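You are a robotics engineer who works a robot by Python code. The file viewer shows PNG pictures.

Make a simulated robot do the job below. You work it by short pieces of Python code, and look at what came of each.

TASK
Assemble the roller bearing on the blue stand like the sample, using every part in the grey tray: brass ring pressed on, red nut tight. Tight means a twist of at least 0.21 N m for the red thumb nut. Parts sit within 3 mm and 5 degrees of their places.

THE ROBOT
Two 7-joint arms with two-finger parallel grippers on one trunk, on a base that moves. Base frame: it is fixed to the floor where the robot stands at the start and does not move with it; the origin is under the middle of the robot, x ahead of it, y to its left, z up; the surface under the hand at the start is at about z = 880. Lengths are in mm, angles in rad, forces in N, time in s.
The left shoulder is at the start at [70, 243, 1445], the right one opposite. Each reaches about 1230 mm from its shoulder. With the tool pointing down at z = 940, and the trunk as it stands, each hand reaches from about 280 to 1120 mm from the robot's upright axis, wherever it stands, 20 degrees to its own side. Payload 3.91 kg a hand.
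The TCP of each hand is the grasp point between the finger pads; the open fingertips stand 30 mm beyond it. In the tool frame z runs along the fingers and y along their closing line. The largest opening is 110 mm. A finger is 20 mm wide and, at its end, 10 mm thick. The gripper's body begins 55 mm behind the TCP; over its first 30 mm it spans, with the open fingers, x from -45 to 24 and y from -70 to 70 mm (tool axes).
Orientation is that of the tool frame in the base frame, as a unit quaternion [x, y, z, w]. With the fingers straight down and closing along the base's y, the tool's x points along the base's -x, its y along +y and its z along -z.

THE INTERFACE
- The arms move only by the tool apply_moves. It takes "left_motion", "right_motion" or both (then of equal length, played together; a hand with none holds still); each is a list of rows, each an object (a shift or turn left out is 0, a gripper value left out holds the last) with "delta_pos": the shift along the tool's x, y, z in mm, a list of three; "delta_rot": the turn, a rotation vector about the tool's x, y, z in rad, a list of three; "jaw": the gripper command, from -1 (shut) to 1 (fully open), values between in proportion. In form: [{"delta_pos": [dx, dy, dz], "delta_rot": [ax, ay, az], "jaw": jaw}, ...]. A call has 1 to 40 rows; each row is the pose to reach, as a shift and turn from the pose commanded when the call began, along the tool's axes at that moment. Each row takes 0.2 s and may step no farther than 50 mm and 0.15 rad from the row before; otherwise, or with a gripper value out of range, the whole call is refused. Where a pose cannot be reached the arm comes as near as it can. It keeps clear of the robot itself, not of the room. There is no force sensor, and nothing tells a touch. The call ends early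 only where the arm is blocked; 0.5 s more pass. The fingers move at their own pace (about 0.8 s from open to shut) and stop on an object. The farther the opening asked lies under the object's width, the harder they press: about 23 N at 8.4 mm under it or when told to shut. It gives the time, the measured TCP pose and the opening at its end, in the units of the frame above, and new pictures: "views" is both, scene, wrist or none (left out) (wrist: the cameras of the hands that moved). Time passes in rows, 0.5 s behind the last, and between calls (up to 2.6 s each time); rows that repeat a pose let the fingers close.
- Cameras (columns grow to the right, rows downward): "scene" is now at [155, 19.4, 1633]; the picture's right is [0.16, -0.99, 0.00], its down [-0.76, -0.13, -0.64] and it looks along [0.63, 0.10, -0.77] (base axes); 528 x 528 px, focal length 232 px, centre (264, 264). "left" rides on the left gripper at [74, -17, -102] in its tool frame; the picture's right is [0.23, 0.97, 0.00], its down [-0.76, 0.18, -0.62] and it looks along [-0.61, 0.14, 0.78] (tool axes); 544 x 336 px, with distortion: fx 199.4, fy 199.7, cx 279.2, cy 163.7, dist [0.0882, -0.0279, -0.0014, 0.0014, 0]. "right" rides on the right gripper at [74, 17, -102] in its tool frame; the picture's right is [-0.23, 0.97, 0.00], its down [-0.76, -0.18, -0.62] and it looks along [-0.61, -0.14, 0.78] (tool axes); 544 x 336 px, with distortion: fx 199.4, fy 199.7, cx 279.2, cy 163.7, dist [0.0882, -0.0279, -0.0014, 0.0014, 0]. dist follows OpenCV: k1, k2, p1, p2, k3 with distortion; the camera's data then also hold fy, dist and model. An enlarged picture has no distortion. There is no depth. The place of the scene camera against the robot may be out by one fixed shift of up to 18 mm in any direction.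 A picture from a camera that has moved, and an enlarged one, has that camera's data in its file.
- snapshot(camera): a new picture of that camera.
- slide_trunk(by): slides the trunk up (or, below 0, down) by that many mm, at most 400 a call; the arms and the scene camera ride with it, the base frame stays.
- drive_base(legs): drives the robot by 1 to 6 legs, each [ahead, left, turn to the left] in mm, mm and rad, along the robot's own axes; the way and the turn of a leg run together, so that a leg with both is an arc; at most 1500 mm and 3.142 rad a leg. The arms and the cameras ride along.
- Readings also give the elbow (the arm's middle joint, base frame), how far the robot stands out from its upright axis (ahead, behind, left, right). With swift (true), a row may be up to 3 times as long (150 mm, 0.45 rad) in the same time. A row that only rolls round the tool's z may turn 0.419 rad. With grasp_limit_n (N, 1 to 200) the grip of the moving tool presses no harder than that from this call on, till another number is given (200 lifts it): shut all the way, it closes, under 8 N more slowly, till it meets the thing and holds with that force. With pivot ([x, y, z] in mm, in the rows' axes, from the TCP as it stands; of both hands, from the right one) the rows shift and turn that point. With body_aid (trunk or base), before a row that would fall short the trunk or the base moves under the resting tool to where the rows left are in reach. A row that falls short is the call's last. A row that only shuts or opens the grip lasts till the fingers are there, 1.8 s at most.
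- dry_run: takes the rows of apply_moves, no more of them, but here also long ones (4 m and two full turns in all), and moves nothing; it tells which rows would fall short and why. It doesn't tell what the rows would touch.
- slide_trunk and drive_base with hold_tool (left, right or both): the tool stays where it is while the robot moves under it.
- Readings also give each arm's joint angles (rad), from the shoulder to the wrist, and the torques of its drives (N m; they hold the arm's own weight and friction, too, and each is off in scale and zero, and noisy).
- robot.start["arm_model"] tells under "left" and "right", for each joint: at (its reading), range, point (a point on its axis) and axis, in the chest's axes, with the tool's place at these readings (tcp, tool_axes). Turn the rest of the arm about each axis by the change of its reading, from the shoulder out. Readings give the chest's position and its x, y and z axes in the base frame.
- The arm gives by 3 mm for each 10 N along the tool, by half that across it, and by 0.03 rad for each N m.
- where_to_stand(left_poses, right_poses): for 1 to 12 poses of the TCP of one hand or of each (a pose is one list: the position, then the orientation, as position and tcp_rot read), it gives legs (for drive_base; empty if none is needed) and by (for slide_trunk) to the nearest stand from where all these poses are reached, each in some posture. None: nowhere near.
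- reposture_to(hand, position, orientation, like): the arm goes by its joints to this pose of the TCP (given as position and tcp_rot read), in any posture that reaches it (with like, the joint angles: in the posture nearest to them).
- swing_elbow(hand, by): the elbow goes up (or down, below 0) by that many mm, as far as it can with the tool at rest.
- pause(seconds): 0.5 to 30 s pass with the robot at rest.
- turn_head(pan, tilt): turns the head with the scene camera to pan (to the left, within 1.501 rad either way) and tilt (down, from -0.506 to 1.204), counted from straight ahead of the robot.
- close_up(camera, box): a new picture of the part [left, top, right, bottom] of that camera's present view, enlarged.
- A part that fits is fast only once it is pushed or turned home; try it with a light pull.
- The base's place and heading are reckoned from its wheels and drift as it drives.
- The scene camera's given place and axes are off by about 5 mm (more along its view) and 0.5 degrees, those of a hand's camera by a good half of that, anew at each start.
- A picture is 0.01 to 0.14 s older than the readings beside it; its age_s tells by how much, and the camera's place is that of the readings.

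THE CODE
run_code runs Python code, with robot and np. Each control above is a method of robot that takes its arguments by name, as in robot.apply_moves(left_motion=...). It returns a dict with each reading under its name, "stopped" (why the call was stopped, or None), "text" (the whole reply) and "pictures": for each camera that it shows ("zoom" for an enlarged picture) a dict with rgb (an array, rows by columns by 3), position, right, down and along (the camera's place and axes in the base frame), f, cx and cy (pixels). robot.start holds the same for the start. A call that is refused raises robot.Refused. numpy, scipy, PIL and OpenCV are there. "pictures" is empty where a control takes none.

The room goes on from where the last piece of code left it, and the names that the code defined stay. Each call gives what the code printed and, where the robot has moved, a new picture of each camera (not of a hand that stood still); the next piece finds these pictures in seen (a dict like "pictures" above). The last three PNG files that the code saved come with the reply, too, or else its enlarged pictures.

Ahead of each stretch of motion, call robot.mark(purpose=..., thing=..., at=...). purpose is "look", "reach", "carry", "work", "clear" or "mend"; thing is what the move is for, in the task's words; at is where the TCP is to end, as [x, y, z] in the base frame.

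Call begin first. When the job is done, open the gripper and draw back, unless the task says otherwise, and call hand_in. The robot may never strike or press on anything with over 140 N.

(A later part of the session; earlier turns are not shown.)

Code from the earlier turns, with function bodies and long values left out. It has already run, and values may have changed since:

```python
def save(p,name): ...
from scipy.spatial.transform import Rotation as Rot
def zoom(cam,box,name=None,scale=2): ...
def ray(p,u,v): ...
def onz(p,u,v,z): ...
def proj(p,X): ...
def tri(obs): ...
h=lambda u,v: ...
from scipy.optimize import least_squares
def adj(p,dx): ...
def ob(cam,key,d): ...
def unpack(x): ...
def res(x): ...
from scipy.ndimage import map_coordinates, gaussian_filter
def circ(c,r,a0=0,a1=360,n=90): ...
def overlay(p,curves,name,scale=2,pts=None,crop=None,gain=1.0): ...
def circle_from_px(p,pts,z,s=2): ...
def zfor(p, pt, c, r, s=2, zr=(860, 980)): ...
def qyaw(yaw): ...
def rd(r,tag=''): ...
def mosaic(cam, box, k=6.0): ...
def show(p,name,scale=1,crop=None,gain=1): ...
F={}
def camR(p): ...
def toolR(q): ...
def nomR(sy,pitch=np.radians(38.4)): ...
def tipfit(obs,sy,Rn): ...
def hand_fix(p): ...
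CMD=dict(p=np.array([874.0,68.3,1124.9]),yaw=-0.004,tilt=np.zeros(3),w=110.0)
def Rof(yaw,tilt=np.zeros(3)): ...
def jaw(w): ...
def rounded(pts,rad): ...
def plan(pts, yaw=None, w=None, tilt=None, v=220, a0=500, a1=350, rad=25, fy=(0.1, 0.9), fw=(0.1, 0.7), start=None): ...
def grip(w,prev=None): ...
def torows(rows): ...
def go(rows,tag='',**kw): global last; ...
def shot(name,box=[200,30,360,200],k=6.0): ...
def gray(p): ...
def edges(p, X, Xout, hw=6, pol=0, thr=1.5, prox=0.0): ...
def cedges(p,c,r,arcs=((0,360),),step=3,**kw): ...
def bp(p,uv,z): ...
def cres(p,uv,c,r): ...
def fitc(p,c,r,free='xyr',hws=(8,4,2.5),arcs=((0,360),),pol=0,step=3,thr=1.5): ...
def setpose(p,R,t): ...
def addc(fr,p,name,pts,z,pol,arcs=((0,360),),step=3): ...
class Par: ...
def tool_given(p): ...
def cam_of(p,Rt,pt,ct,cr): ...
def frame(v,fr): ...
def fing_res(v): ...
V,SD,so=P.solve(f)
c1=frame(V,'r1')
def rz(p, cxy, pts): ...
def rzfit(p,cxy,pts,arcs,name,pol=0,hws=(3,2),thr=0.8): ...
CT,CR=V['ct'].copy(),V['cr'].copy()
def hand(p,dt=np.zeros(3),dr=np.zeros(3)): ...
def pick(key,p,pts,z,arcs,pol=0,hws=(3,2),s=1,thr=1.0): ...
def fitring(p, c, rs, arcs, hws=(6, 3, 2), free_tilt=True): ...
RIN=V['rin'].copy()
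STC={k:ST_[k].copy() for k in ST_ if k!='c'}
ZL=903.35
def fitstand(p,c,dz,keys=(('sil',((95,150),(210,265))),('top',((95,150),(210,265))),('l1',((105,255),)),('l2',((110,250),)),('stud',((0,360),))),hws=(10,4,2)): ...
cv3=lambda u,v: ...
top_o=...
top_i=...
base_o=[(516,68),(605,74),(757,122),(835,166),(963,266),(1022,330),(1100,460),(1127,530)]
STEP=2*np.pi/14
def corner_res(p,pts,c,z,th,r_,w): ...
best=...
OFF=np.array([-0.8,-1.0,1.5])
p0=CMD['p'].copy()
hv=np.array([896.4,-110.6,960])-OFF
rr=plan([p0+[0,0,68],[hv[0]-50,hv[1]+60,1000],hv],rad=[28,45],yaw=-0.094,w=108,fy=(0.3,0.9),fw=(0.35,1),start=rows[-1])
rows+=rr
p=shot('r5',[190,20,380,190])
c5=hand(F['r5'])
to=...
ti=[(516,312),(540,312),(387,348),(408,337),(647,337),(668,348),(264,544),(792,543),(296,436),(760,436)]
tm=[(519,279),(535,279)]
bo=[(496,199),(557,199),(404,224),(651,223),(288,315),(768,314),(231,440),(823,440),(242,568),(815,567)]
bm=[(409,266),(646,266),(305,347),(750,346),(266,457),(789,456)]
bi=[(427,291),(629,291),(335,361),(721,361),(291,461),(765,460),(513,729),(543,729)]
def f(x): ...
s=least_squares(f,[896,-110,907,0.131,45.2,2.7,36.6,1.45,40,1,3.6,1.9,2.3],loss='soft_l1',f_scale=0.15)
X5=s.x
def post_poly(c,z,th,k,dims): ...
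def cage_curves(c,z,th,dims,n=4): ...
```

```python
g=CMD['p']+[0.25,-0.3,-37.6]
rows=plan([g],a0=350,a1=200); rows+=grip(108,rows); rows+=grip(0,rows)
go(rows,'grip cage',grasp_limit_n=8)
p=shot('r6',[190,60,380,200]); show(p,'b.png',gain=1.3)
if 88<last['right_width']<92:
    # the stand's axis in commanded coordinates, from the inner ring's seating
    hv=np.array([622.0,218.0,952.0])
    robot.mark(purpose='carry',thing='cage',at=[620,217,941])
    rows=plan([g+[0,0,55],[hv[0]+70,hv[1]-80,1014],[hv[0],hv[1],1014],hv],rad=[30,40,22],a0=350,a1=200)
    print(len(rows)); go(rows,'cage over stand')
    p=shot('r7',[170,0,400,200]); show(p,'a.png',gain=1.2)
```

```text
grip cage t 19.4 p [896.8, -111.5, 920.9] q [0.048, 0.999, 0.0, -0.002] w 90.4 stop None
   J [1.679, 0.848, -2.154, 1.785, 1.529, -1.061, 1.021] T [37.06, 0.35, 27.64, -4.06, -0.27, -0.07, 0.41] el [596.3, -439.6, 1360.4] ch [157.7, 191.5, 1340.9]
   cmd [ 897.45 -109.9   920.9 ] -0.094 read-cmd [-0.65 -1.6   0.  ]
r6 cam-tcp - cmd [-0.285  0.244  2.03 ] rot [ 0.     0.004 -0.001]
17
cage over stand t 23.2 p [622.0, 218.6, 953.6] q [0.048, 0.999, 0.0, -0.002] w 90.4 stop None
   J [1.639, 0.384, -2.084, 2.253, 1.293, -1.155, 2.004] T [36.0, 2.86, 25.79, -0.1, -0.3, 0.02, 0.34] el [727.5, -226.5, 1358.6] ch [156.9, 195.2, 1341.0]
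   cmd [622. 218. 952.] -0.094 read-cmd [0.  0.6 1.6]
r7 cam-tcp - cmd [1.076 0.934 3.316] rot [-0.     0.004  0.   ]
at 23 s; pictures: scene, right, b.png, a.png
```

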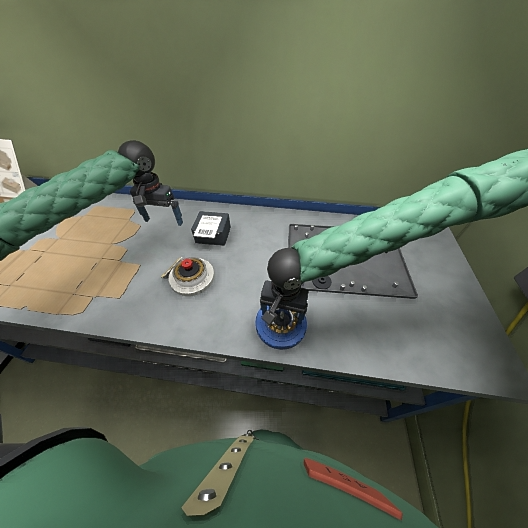

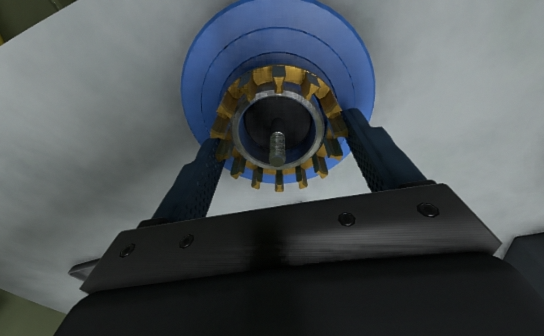

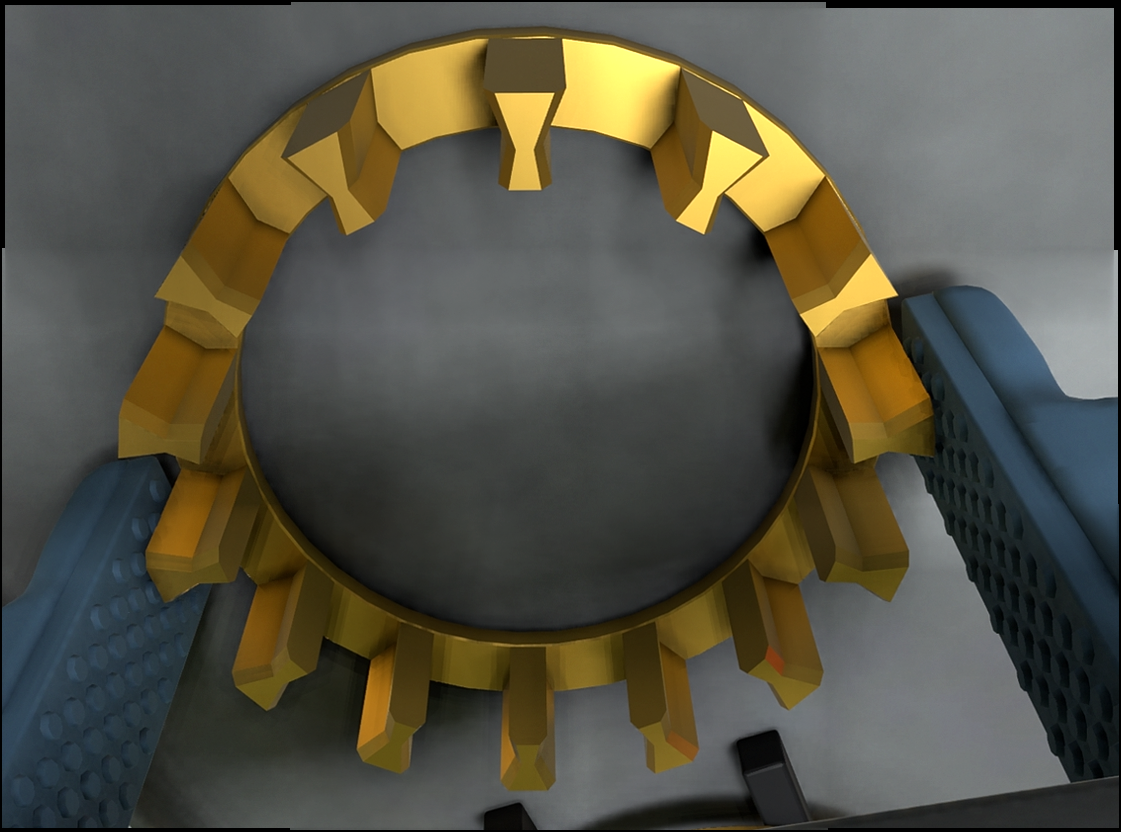

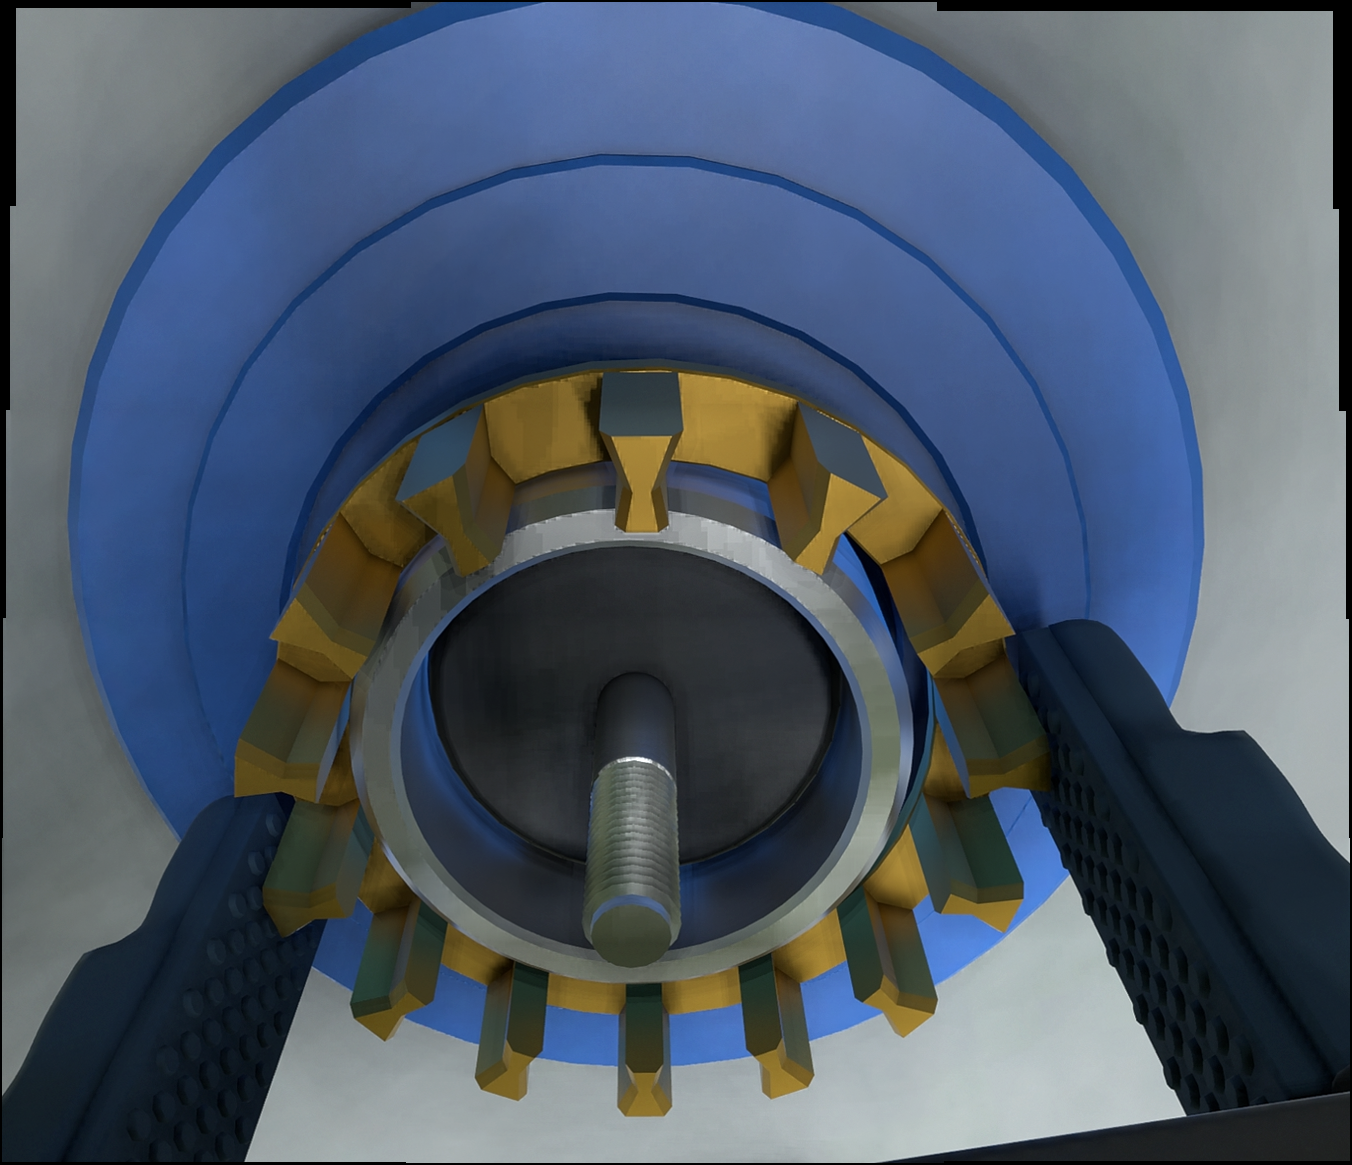

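```python
k_=45.25/X5[4]; CD=X5[4:10]*k_; CB=np.array([X5[4],X5[10],X5[6],X5[12],X5[8],X5[11]])*k_; CH=(X5[2]-887.5)*k_
def cage_segs(x,dims,ks=range(14)):
    R=Rot.from_rotvec([x[4],x[5],0]).as_matrix(); A=[];B=[]
    for k in ks:
        q=post_poly(np.zeros(2),0,x[3],k,dims)@R.T+x[:3]; A+=list(q); B+=list(np.roll(q,-1,0))
    return np.array(A),np.array(B)
def seg_edges(p,A,B,hw,thr=1.2,ts=(0.25,0.5,0.75),vis=None):
    g=gray(p); a=proj(p,A); b=proj(p,B); ids=[];pts=[]
    s=np.arange(-hw-1,hw+1.01,0.25); sd=s[4:-4]
    for i in range(len(A)):
        L=np.linalg.norm(b[i]-a[i])
        if L<8: continue
        t=(b[i]-a[i])/L; n=np.array([t[1],-t[0]])
        for u in ts:
            m=a[i]+u*(b[i]-a[i])
            if not(hw+6<m[0]<g.shape[1]-hw-6 and hw+6<m[1]<g.shape[0]-hw-6): continue
            if vis is not None and not vis(A[i]+u*(B[i]-A[i])): continue
            Q=m+s[None,:,None]*n+(np.linspace(-1,1,5)*L*0.1)[:,None,None]*t-0.5
            prof=np.stack([map_coordinates(g[...,k],[Q[...,1],Q[...,0]],order=1).mean(0) for k in range(3)],-1)
            d=np.linalg.norm(prof[8:]-prof[:-8],axis=1)/3.46
            j=np.argmax(d*np.exp(-0.7*(sd/hw)**2))
            if d[j]>thr and 1<j<len(sd)-2: ids.append(i); pts.append(m+sd[j]*n)
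    return np.array(ids),np.array(pts)
def seg_res(p,A,B,ids,pts):
    a=proj(p,A)[ids]; t=proj(p,B)[ids]-a; t/=np.linalg.norm(t,axis=1)[:,None]; e=pts-a
    return e[:,0]*t[:,1]-e[:,1]*t[:,0]
def fitcage(p,x0,free=(0,1,2,3,4,5),hws=(6,3,2),dims=None,vis=None):
    x=np.array(x0,float); free=list(free); dims=CD if dims is None else dims
    for hw in hws:
        ids,pts=seg_edges(p,*cage_segs(x,dims),hw,vis=vis)
        def f(y): z=x.copy(); z[free]=y; return seg_res(p,*cage_segs(z,dims),ids,pts)
        s=least_squares(f,x[free],loss='cauchy',f_scale=0.6,x_scale=np.array([1,1,1,.02,.02,.02])[free]); x[free]=s.x
    return x,ids,pts,s.fun
def cage_pts(x,dims=None,n=3):
    A,B=cage_segs(x,CD if dims is None else dims); return np.concatenate([A+(B-A)*t for t in np.arange(n)/n])
# refine the post shape on the view from above the tray
x0=np.r_[c5['position']+(X5[:3]-c5['position'])*k_,X5[3],0,0]
x5,ids,pts,fr=fitcage(c5,x0); print(x5,len(ids),np.median(np.abs(fr)))
s=least_squares(lambda y:seg_res(c5,*cage_segs(y[:6],np.r_[45.25,y[6:]]),ids,pts),np.r_[x5,CD[1:]],loss='cauchy',f_scale=0.5,x_scale='jac'); print(s.x,np.median(np.abs(s.fun))); CD=np.r_[45.25,s.x[6:]]; x5=s.x[:6]
c7=hand(F['r7']); Rt,pt=tool_given(F['r7'])
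def cage_init(p,px,z,th):
    return np.r_[px,z,th,0,0]
f=lambda x:np.array(corner_res(c7,[(609,434),(673,436),(272,638),(1014,635),(236,795),(1052,786),(281,936),(1005,932),(386,1040),(903,1036),(626,1116),(664,1116)],x[:2],x[2],x[3],CD[0],CD[1]))
s=least_squares(f,[622,218,938,0.131]); print(s.x,np.abs(s.fun).max())
x7,ids,pts,fr=fitcage(c7,np.r_[s.x,0,0],hws=(4,2)); print('cage',x7.round(4),len(ids),np.median(np.abs(fr)),'in tool',Rt.T@(x7[:3]-pt))
st0=onz(c7,631,935,958.6+1.0)
xs,cs,med,n=fitstand(c7,st0[:2],1.0); print('stand',xs,med,n)
xr,cr_,med,n=fitring(c7,np.r_[xs[:2],928.1+xs[2]],RIN,((0,360),)); print('ring',xr.round(4),med,n,'rel',xr[:2]-xs[:2],xr[2]-24-ZL-xs[2])
overlay(c7,[cage_pts(x7)]+cs+cr_,'a.png',scale=1,gain=1.2)
```

```text
[ 894.378 -111.09   907.08     0.131    0.002   -0.001] 242 0.2550821771197773
[ 894.301 -111.07   907.245    0.131    0.002   -0.001    2.694   36.594    1.552   40.291    0.867] 0.08900645766173132
[623.093 218.442 938.707   0.139] 1.1037220444194706
cage [622.663 218.641 940.226   0.136   0.004   0.037] 251 0.12813450672925164 in tool [ 0.325 -0.323 15.092]
stand [619.346 218.548   1.83 ] 0.33516968212593634 284
ring [618.941 218.314 930.097   0.002  -0.001] 0.17237641938695167 227 rel [-0.405 -0.233] 0.9173600781430054
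at 23 s; pictures: a.png
```

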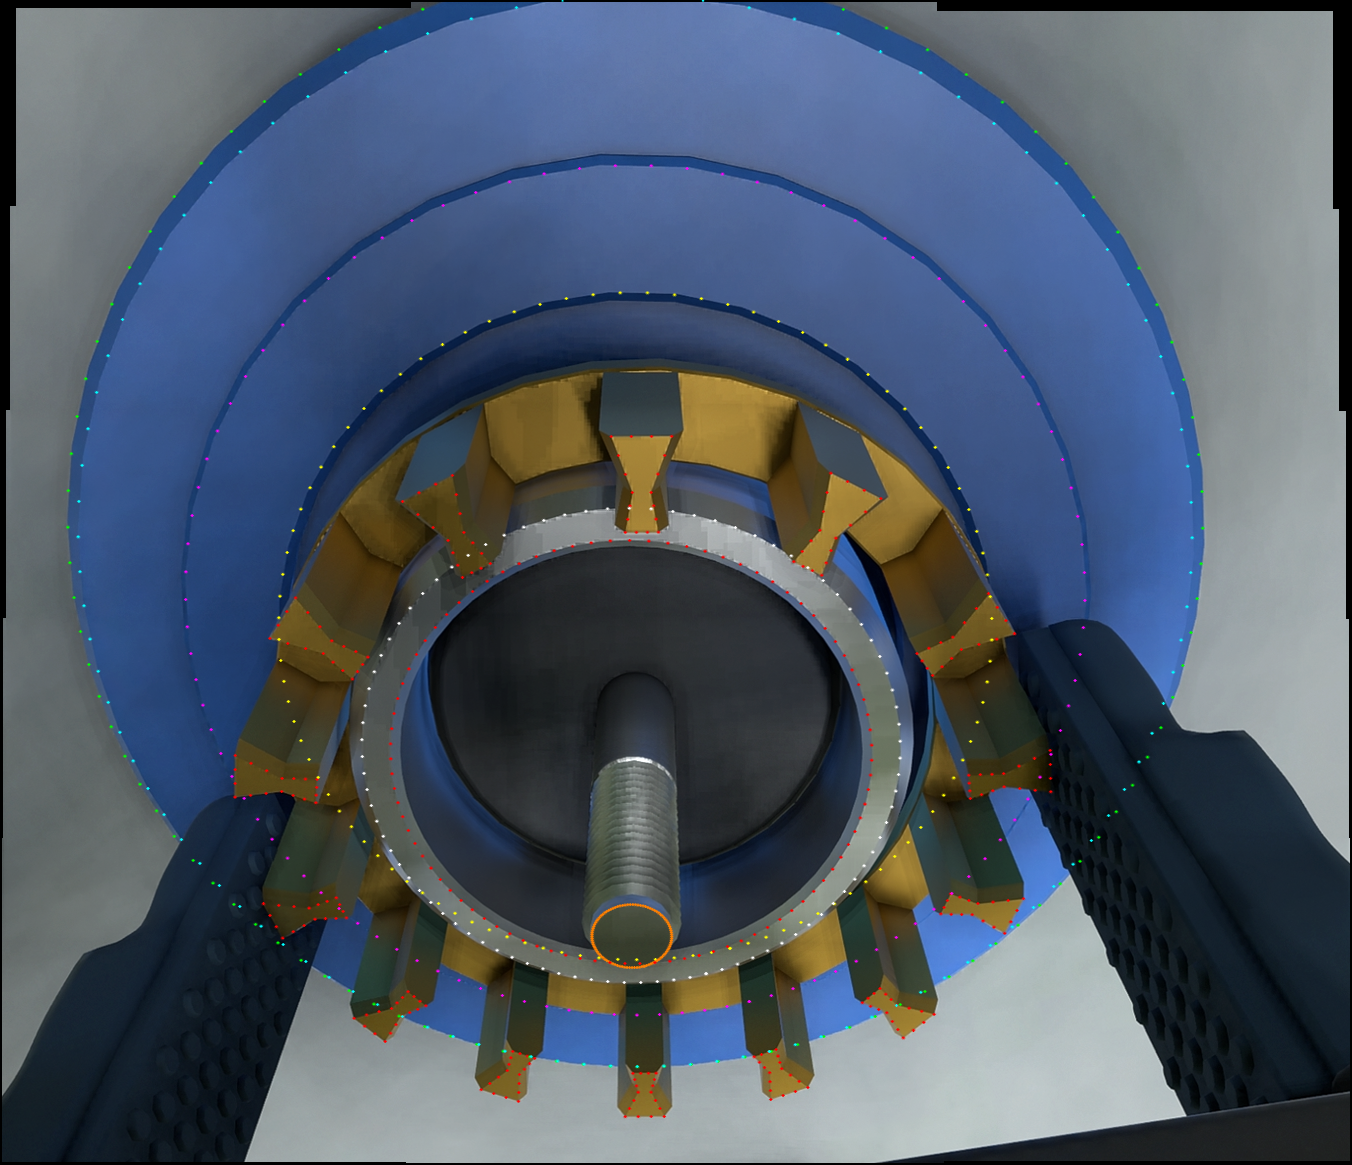

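```python
# one scale for all models (from the cage's gripped width and the seated ring)
RIN=V['rin']*1.003; ROUT=V['rout']*1.003; HR=24.15
for k in STC: STC[k]=np.array([1062.13+(STC[k][0]-1062.13)*0.9968,STC[k][1]*0.9968])
ZL=1062.13+(903.35-1062.13)*0.9968; ZG=STC['top'][0]
xs,cs,med,n=fitstand(c7,xs[:2],1.3); xr,cr_,med,n=fitring(c7,xr[:3],RIN,((0,360),)); print(xs,xr,xr[:2]-xs[:2],xr[2]-HR-ZL-xs[2],ZL,ZG)
om=-np.r_[x7[4:6],0]; v=x7[:3]-pt; top=x7[:3]+np.cross(om,v)
d=np.r_[xs[:2]-top[:2],0]+[-0.1,0,0]; dz=ZG+xs[2]+22.5-top[2]; print(d,dz)
rows=plan([CMD['p']+d+[0,0,-3],CMD['p']+d+[0,0,dz]],rad=3,v=25,a0=150,a1=60,tilt=CMD['tilt']+om,fy=(0,0.5)); print(len(rows))
go(rows,'seat cage')
p=shot('r8',[170,0,400,200]); c8=hand(p); Rt8,pt8=tool_given(p)
x8,ids,pts,fr=fitcage(c8,np.r_[pt8+Rt8@(Rt.T@v),x7[3],0,0],hws=(6,3,2)); print('cage',x8.round(4),len(ids),np.median(np.abs(fr)),'in tool',Rt8.T@(x8[:3]-pt8))
xs8,cs,med,n=fitstand(c8,x8[:2],x8[2]-22.5-ZG); print('stand',xs8,med,n,'cage rel',x8[:2]-xs8[:2],x8[2]-ZG-xs8[2])
overlay(c8,[cage_pts(x8)]+cs,'a.png',scale=1,gain=1.2)
```

```text
[619.127 218.624   1.798] [619.145 218.242 929.726   0.002  -0.001] [ 0.018 -0.382] -0.07961004639064861 903.858096 901.8106040416549
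[-4.19   0.051  0.   ] -14.10407155177677
5
seat cage t 24.5 p [617.9, 217.3, 939.0] q [0.047, 0.999, -0.001, 0.018] w 90.5 stop None
   J [1.634, 0.365, -2.112, 2.258, 1.227, -1.154, 2.054] T [32.99, 1.16, 21.57, 0.77, 0.32, 0.13, 0.3] el [729.9, -218.2, 1353.3] ch [156.4, 195.4, 1339.3]
   cmd [617.81  218.051 937.896] -0.094 read-cmd [ 0.09  -0.751  1.104]
r8 cam-tcp - cmd [1.163 0.074 3.713] rot [-0.     0.002 -0.002]
cage [619.063 217.784 927.033   0.134   0.001  -0.001] 244 0.04212766818380009 in tool [ 0.394 -0.308 14.572]
stand [618.975 217.857   0.863] 0.2783673269326518 285 cage rel [ 0.088 -0.073] 24.35873097998143
at 25 s; pictures: scene, right, a.png
```

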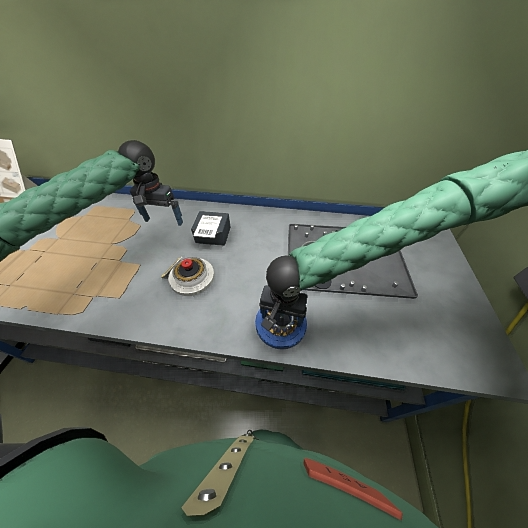

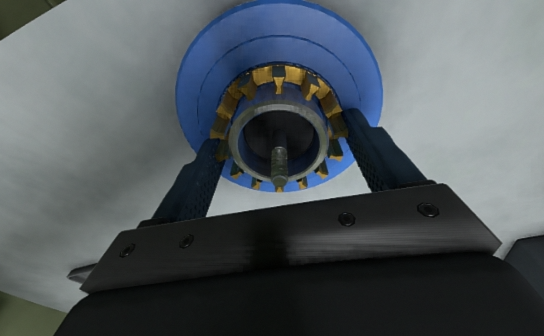

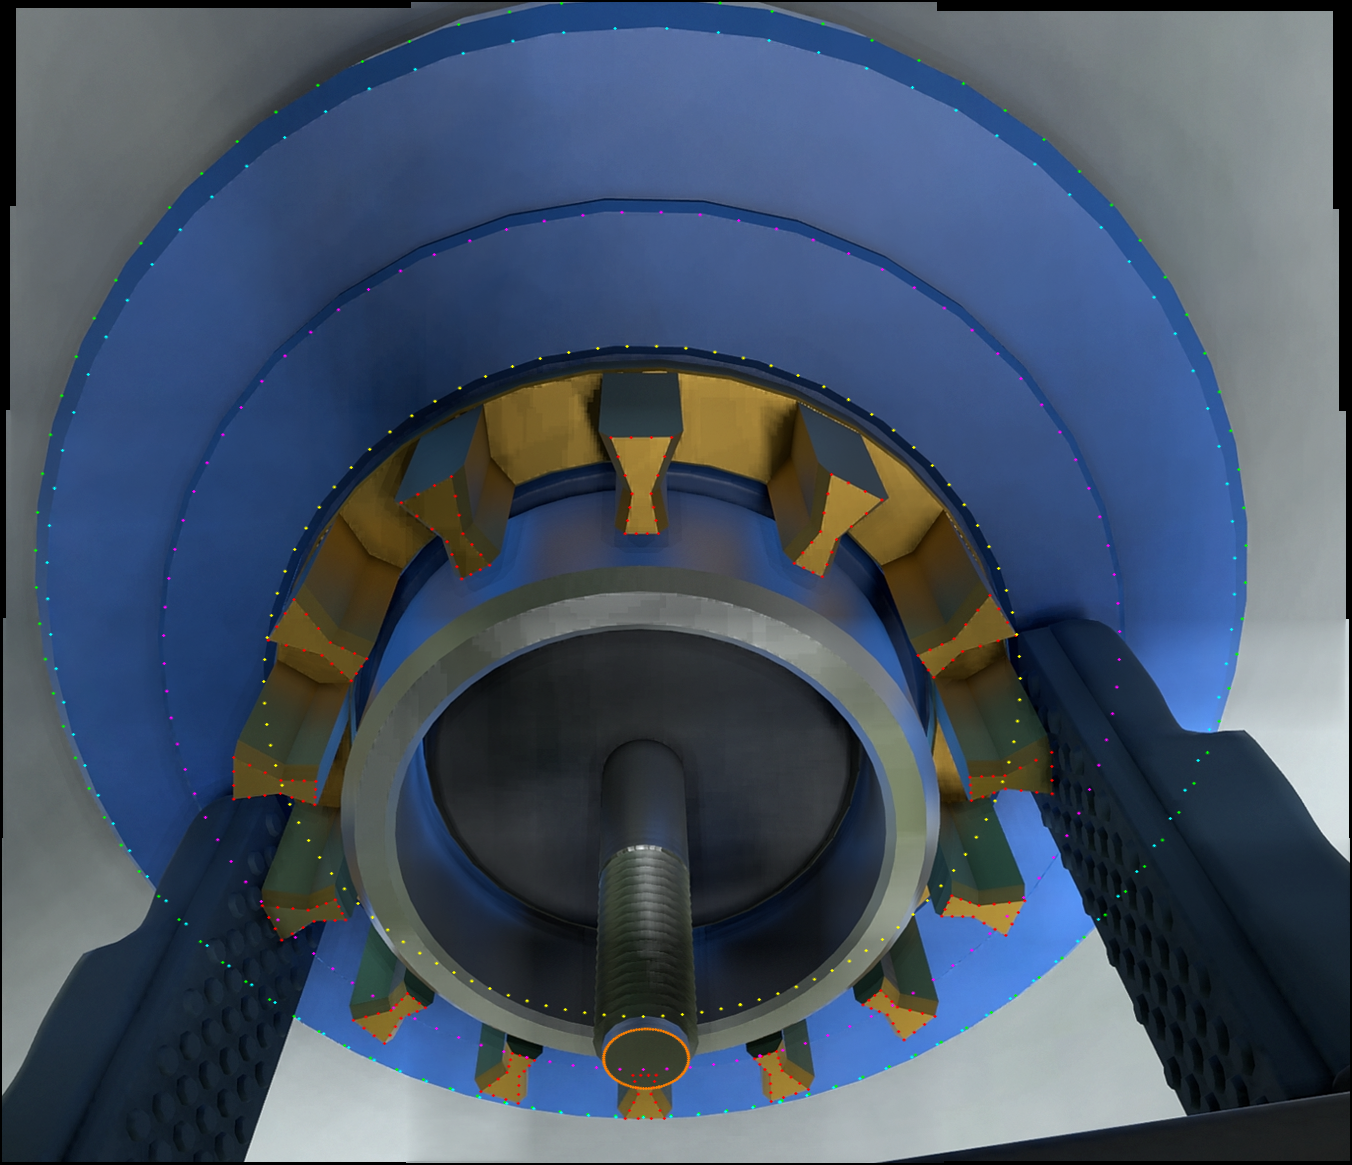

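```python
x1,ids,pts,fr=fitcage(c1,[896.4,-110.6,906.5,0.131,0,0],free=(0,1,2,3),hws=(4,2,1.5)); print('cage in r1',x1,np.median(np.abs(fr)))
xr1,_,_,_=fitring(c1,[851.6,-1.8,908],RIN,((0,360),),free_tilt=False); print('ring top in r1',xr1,'-> cage height',x1[2]-(xr1[2]-HR))
c6=hand(F['r6']); Rt6,pt6=tool_given(F['r6'])
x6,ids,pts,fr=fitcage(c6,np.r_[pt6+Rt6@[0.3,-0.3,15.3],0.135,0,0]); print('r6',x6,np.median(np.abs(fr)),Rt6.T@(x6[:3]-pt6))
a=rzfit(c6,x6[:2],[(527,630),(240,400),(816,400),(370,590),(680,590)],((-70,80),),'base inner, lowest edge',hws=(2,1.5))
b=rzfit(c6,x6[:2],[(527,127),(420,141),(630,141),(290,231),(765,231)],((150,170),(200,225)),'base inner, near silhouette',hws=(2,1.5))
overlay(c6,[circ(np.r_[x6[:2],x6[2]-CH],36.6),circ(np.r_[x6[:2],x6[2]-CH-3],36.1),circ(np.r_[x6[:2],x6[2]-CH-0.5],36.1)],'a.png',scale=4,crop=(900,1700,2500,2900),gain=1.5)
overlay(c8,[],'b.png',scale=4,crop=(1900,1300,3300,2150),gain=1.6)
```

```text
cage in r1 [ 896.469 -110.694  906.784    0.131    0.       0.   ] 0.01875577508782622
ring top in r1 [851.746  -2.075 907.745   0.     -0.   ] -> cage height 23.188682353404943
r6 [ 896.385 -109.893  907.999    0.134    0.002   -0.   ] 0.22956417428395293 [ 0.698 -0.306 14.934]
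base inner, lowest edge z 883.98 r 36.78 32 0.47
base inner, near silhouette z 887.49 r 36.65 7 0.29
at 25 s; pictures: a.png, b.png
```

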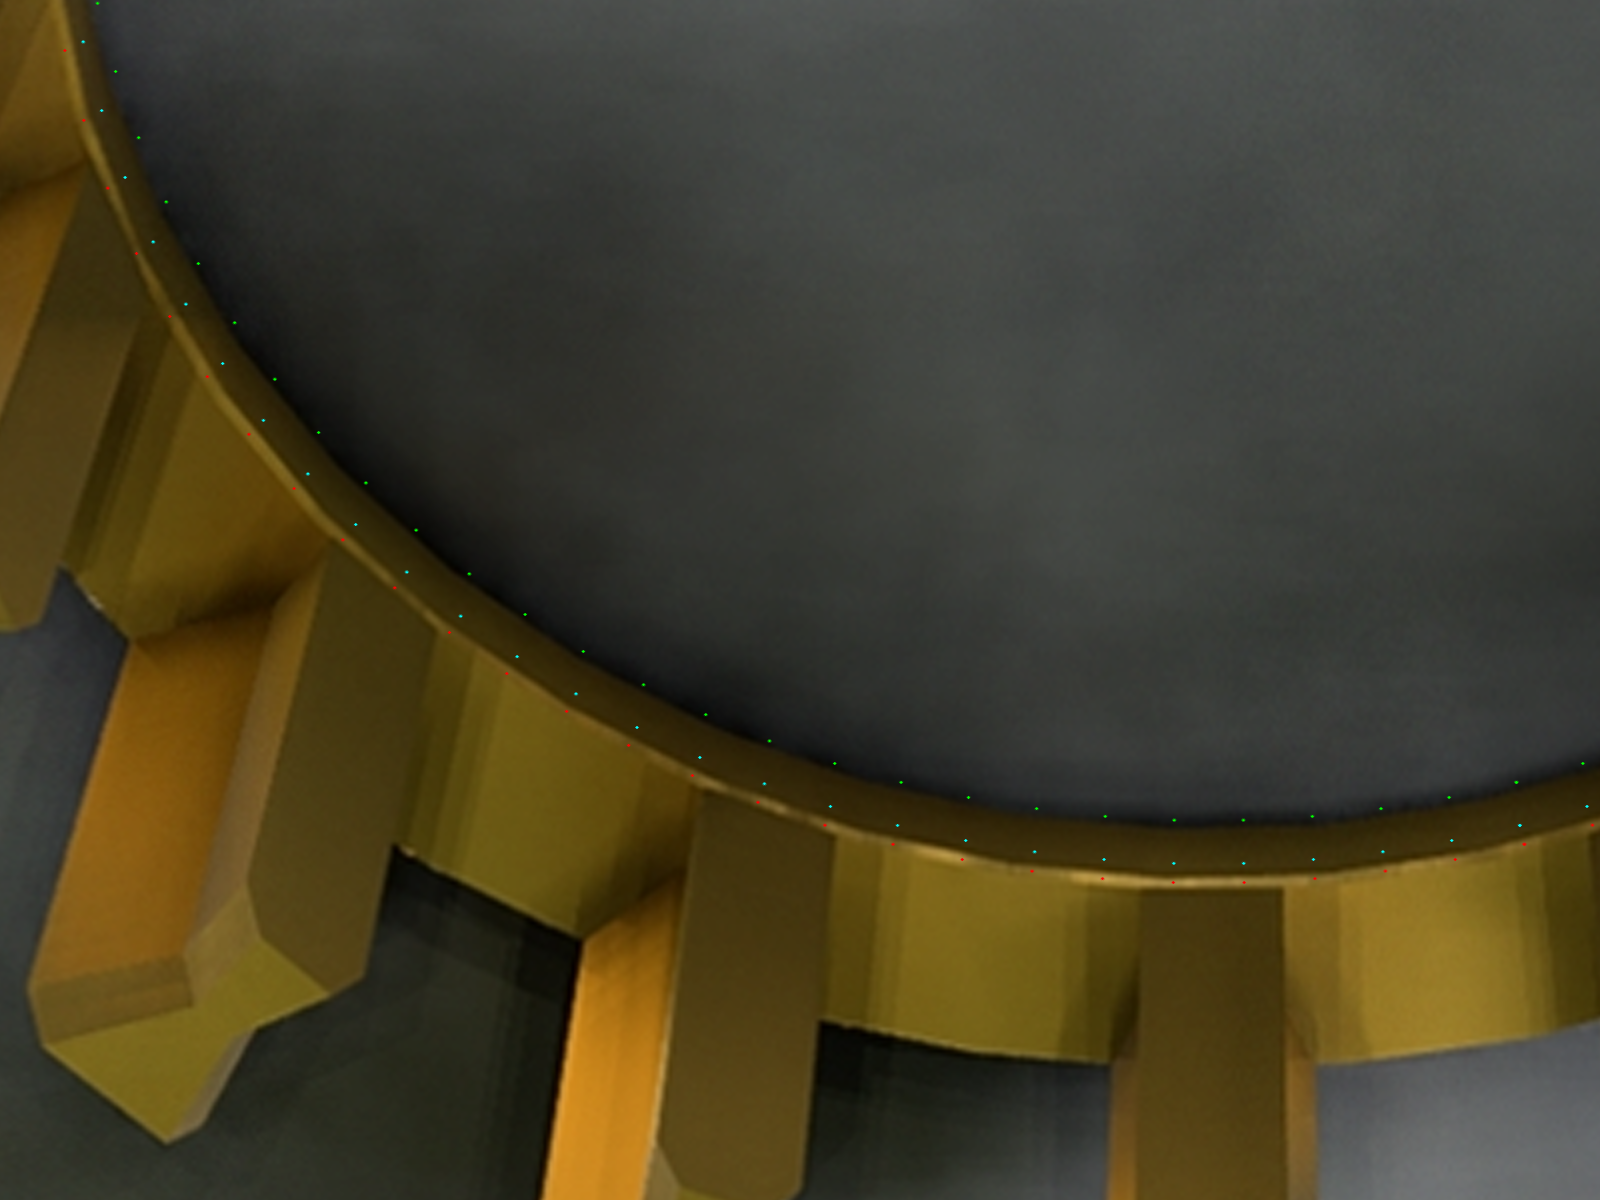

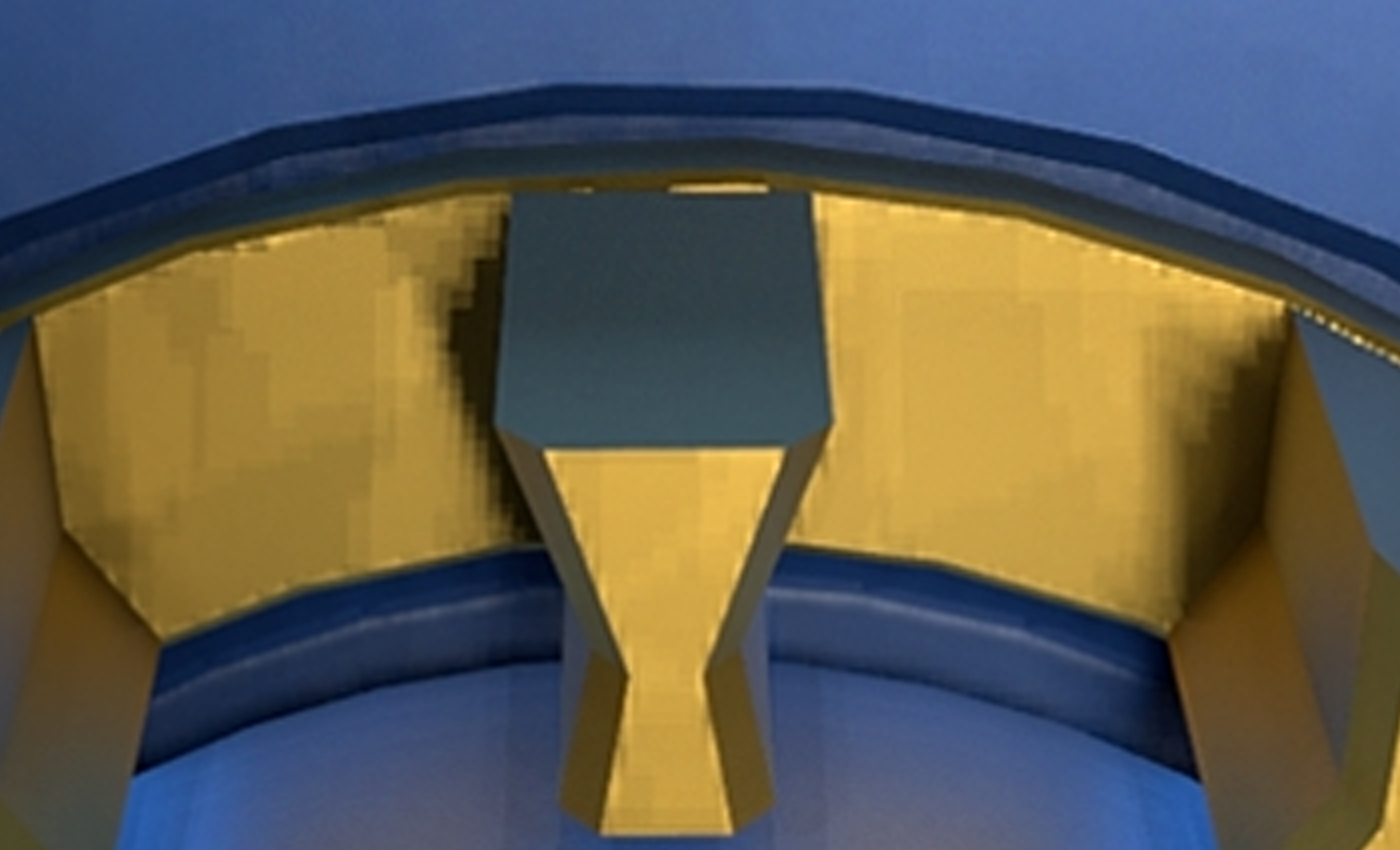

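```python
TILT0=np.array([0.0,-0.004,0.0]); OFF=np.array([-1.2,-0.8,1.8])
robot.mark(purpose='clear',thing='cage',at=[619,217,1000])
p0=CMD['p'].copy(); hv=np.array([910.3,126.6,907.5+30+7])-OFF
rows=grip(110)
rr=plan([p0+[0,0,70],[hv[0],hv[1],995],hv],rad=[24,35],yaw=0.0,tilt=TILT0,fy=(0.2,0.7),a1=250,start=rows[-1])
rows+=rr; print(len(rows),np.array([s['p'] for s in rows]).round())
robot.mark(purpose='reach',thing='outer ring',at=[910.3,126.6,924])
go(rows,'hover outer',grasp_limit_n=200)
p=shot('r9',[170,30,400,200]); c9=hand(p); Rt9,pt9=tool_given(p)
xo,cv_,med,n=fitring(c9,[910.3,126.6,907.5],ROUT,((110,250),(-60,60)),hws=(14,6,3,2)); print(xo.round(4),med,n,'in tool',Rt9.T@(xo[:3]-pt9))
overlay(c9,cv_,'a.png',scale=1,gain=1.2)
F['s3']=mosaic('scene',[250,292,312,354]); show(F['s3'],'c.png',2)
```

```text
14 [[ 618.  218.  938.]
 [ 618.  218.  949.]
 [ 618.  218.  977.]
 [ 637.  212. 1007.]
 [ 677.  200. 1005.]
 [ 717.  187. 1004.]
 [ 757.  175. 1002.]
 [ 797.  163. 1000.]
 [ 837.  150.  998.]
 [ 876.  138.  997.]
 [ 904.  130.  985.]
 [ 911.  127.  963.]
 [ 912.  127.  948.]
 [ 912.  127.  943.]]
hover outer t 28.2 p [911.7, 127.7, 941.2] q [-0.002, 1.0, -0.001, 0.003] w 110.1 stop None
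   J [1.656, 0.487, -2.075, 1.719, 1.566, -1.098, 1.211] T [43.12, 2.89, 30.21, -4.66, -0.21, 0.06, 0.35] el [706.9, -276.8, 1364.1] ch [157.8, 194.6, 1338.5]
   cmd [911.5 127.4 942.7] 0.0 read-cmd [ 0.2  0.3 -1.5]
r9 cam-tcp - cmd [-0.132  1.261  1.099] rot [-0.006  0.     0.004]
[909.622 126.487 908.293   0.      0.002] 0.14863615029116276 174 in tool [ 1.895 -1.957 35.51 ]
at 28 s; pictures: scene, right, a.png, c.png
```

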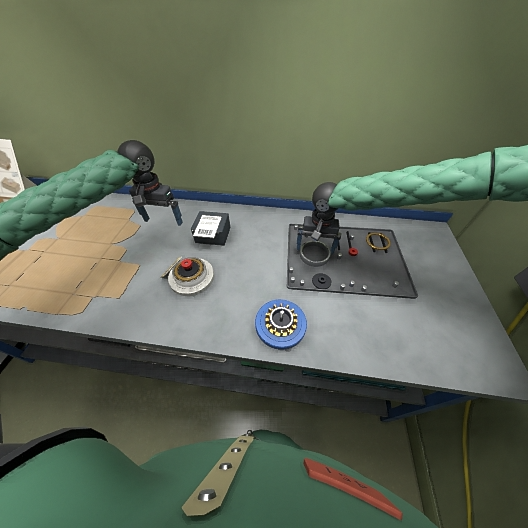

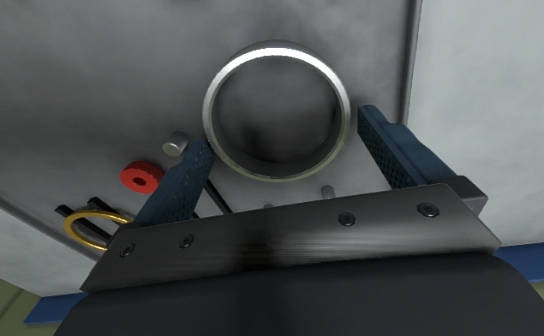

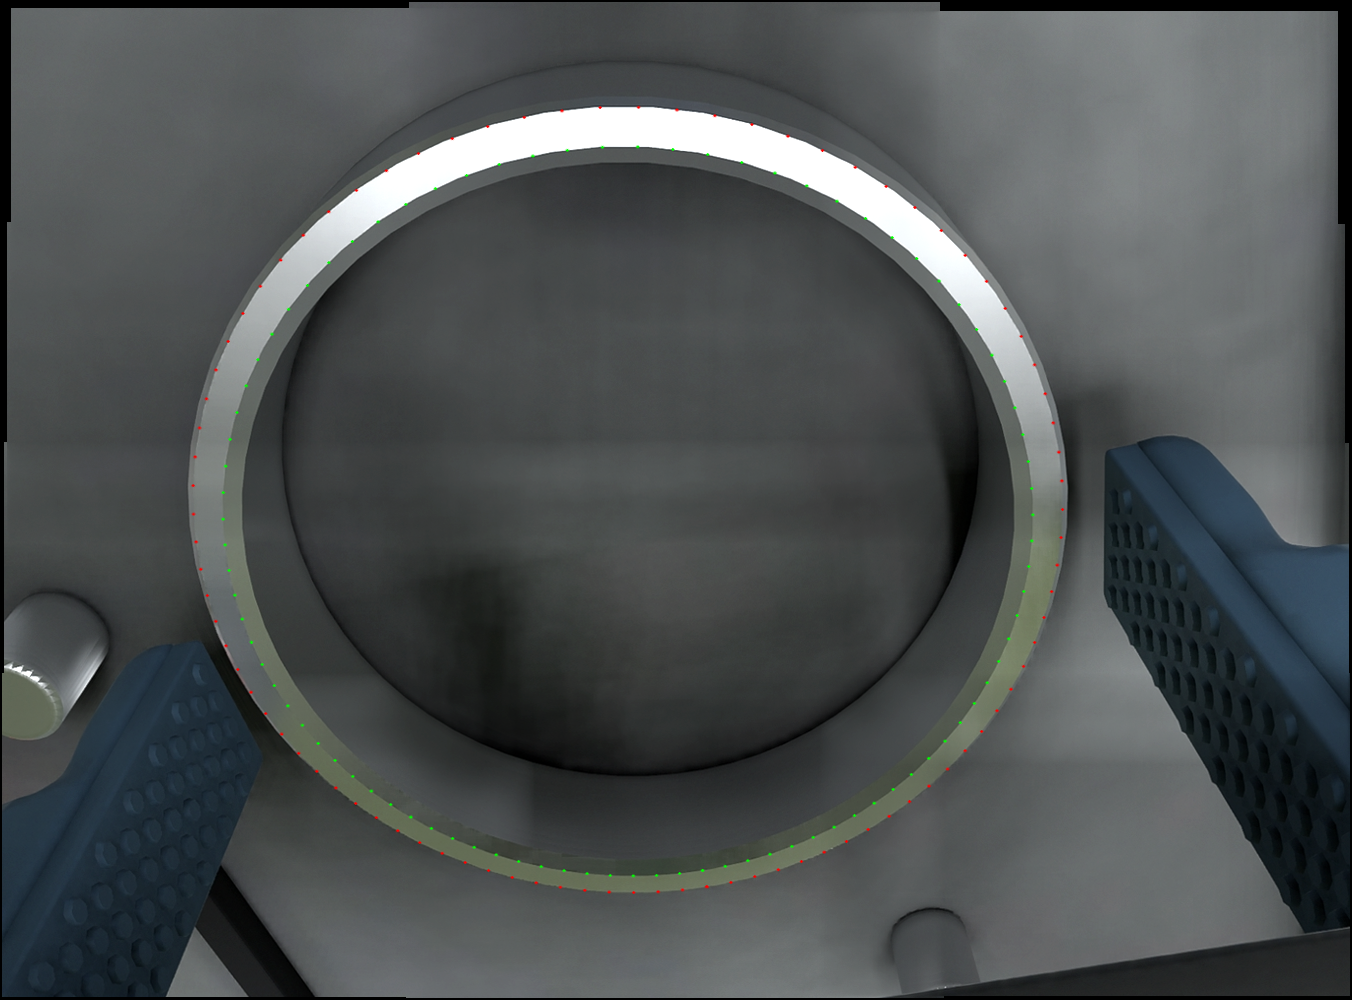

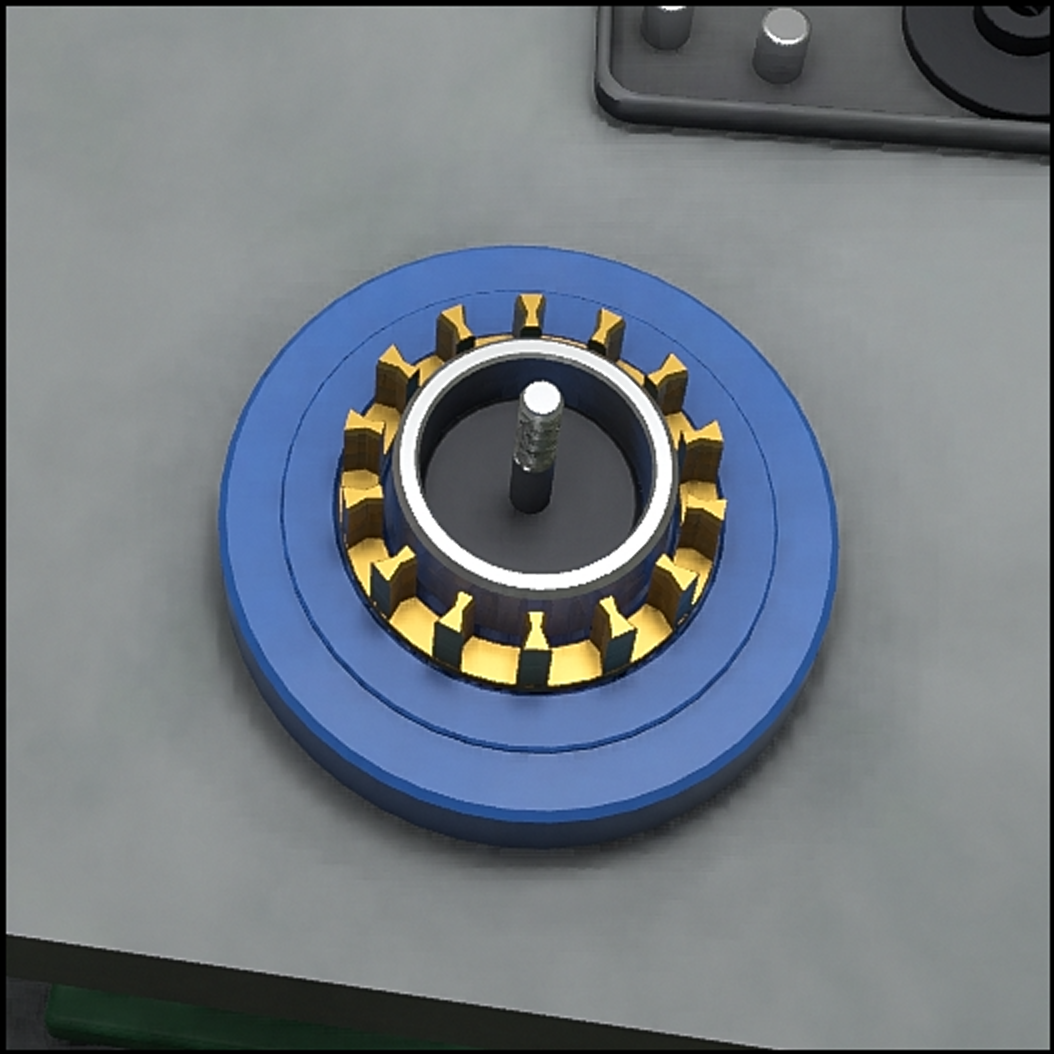

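```python
def toolframe(p): return cam_of(p,np.eye(3),np.zeros(3),CT,CR)
YM=-0.3
e=Rt9.T@(xo[:3]-pt9)-[0,YM,31.2]
rows=plan([CMD['p']+Rt9@e],a0=100,a1=50); print(len(rows),Rt9@e)
go(rows,'centre on outer')
p=shot('r10',[190,35,370,190]); c10=hand(p); Rt,pt=tool_given(p)
xo,cv_,med,n=fitring(c10,pt+Rt@[0,YM,31.2],ROUT,((110,250),(-60,60)),hws=(10,5,3,2)); print(xo.round(4),med,n,'in tool',Rt.T@(xo[:3]-pt))
overlay(c10,cv_,'a.png',scale=1.4,gain=1.2)
```

```text
3 [-1.872 -1.689 -4.308]
centre on outer t 29.2 p [910.4, 125.1, 937.0] q [-0.002, 1.0, -0.001, 0.003] w 110.1 stop None
   J [1.653, 0.49, -2.077, 1.724, 1.559, -1.094, 1.215] T [41.96, 1.14, 28.33, -5.3, -0.13, -0.03, 0.38] el [706.9, -281.2, 1362.3] ch [157.8, 194.3, 1338.1]
   cmd [909.628 125.711 938.392] 0.0 read-cmd [ 0.772 -0.611 -1.392]
r10 cam-tcp - cmd [1.493 0.982 0.55 ] rot [-0.004  0.     0.003]
[911.668 126.989 907.529   0.002   0.001] 0.14904941526034676 173 in tool [-0.432  0.416 31.413]
at 29 s; pictures: scene, right, a.png
```

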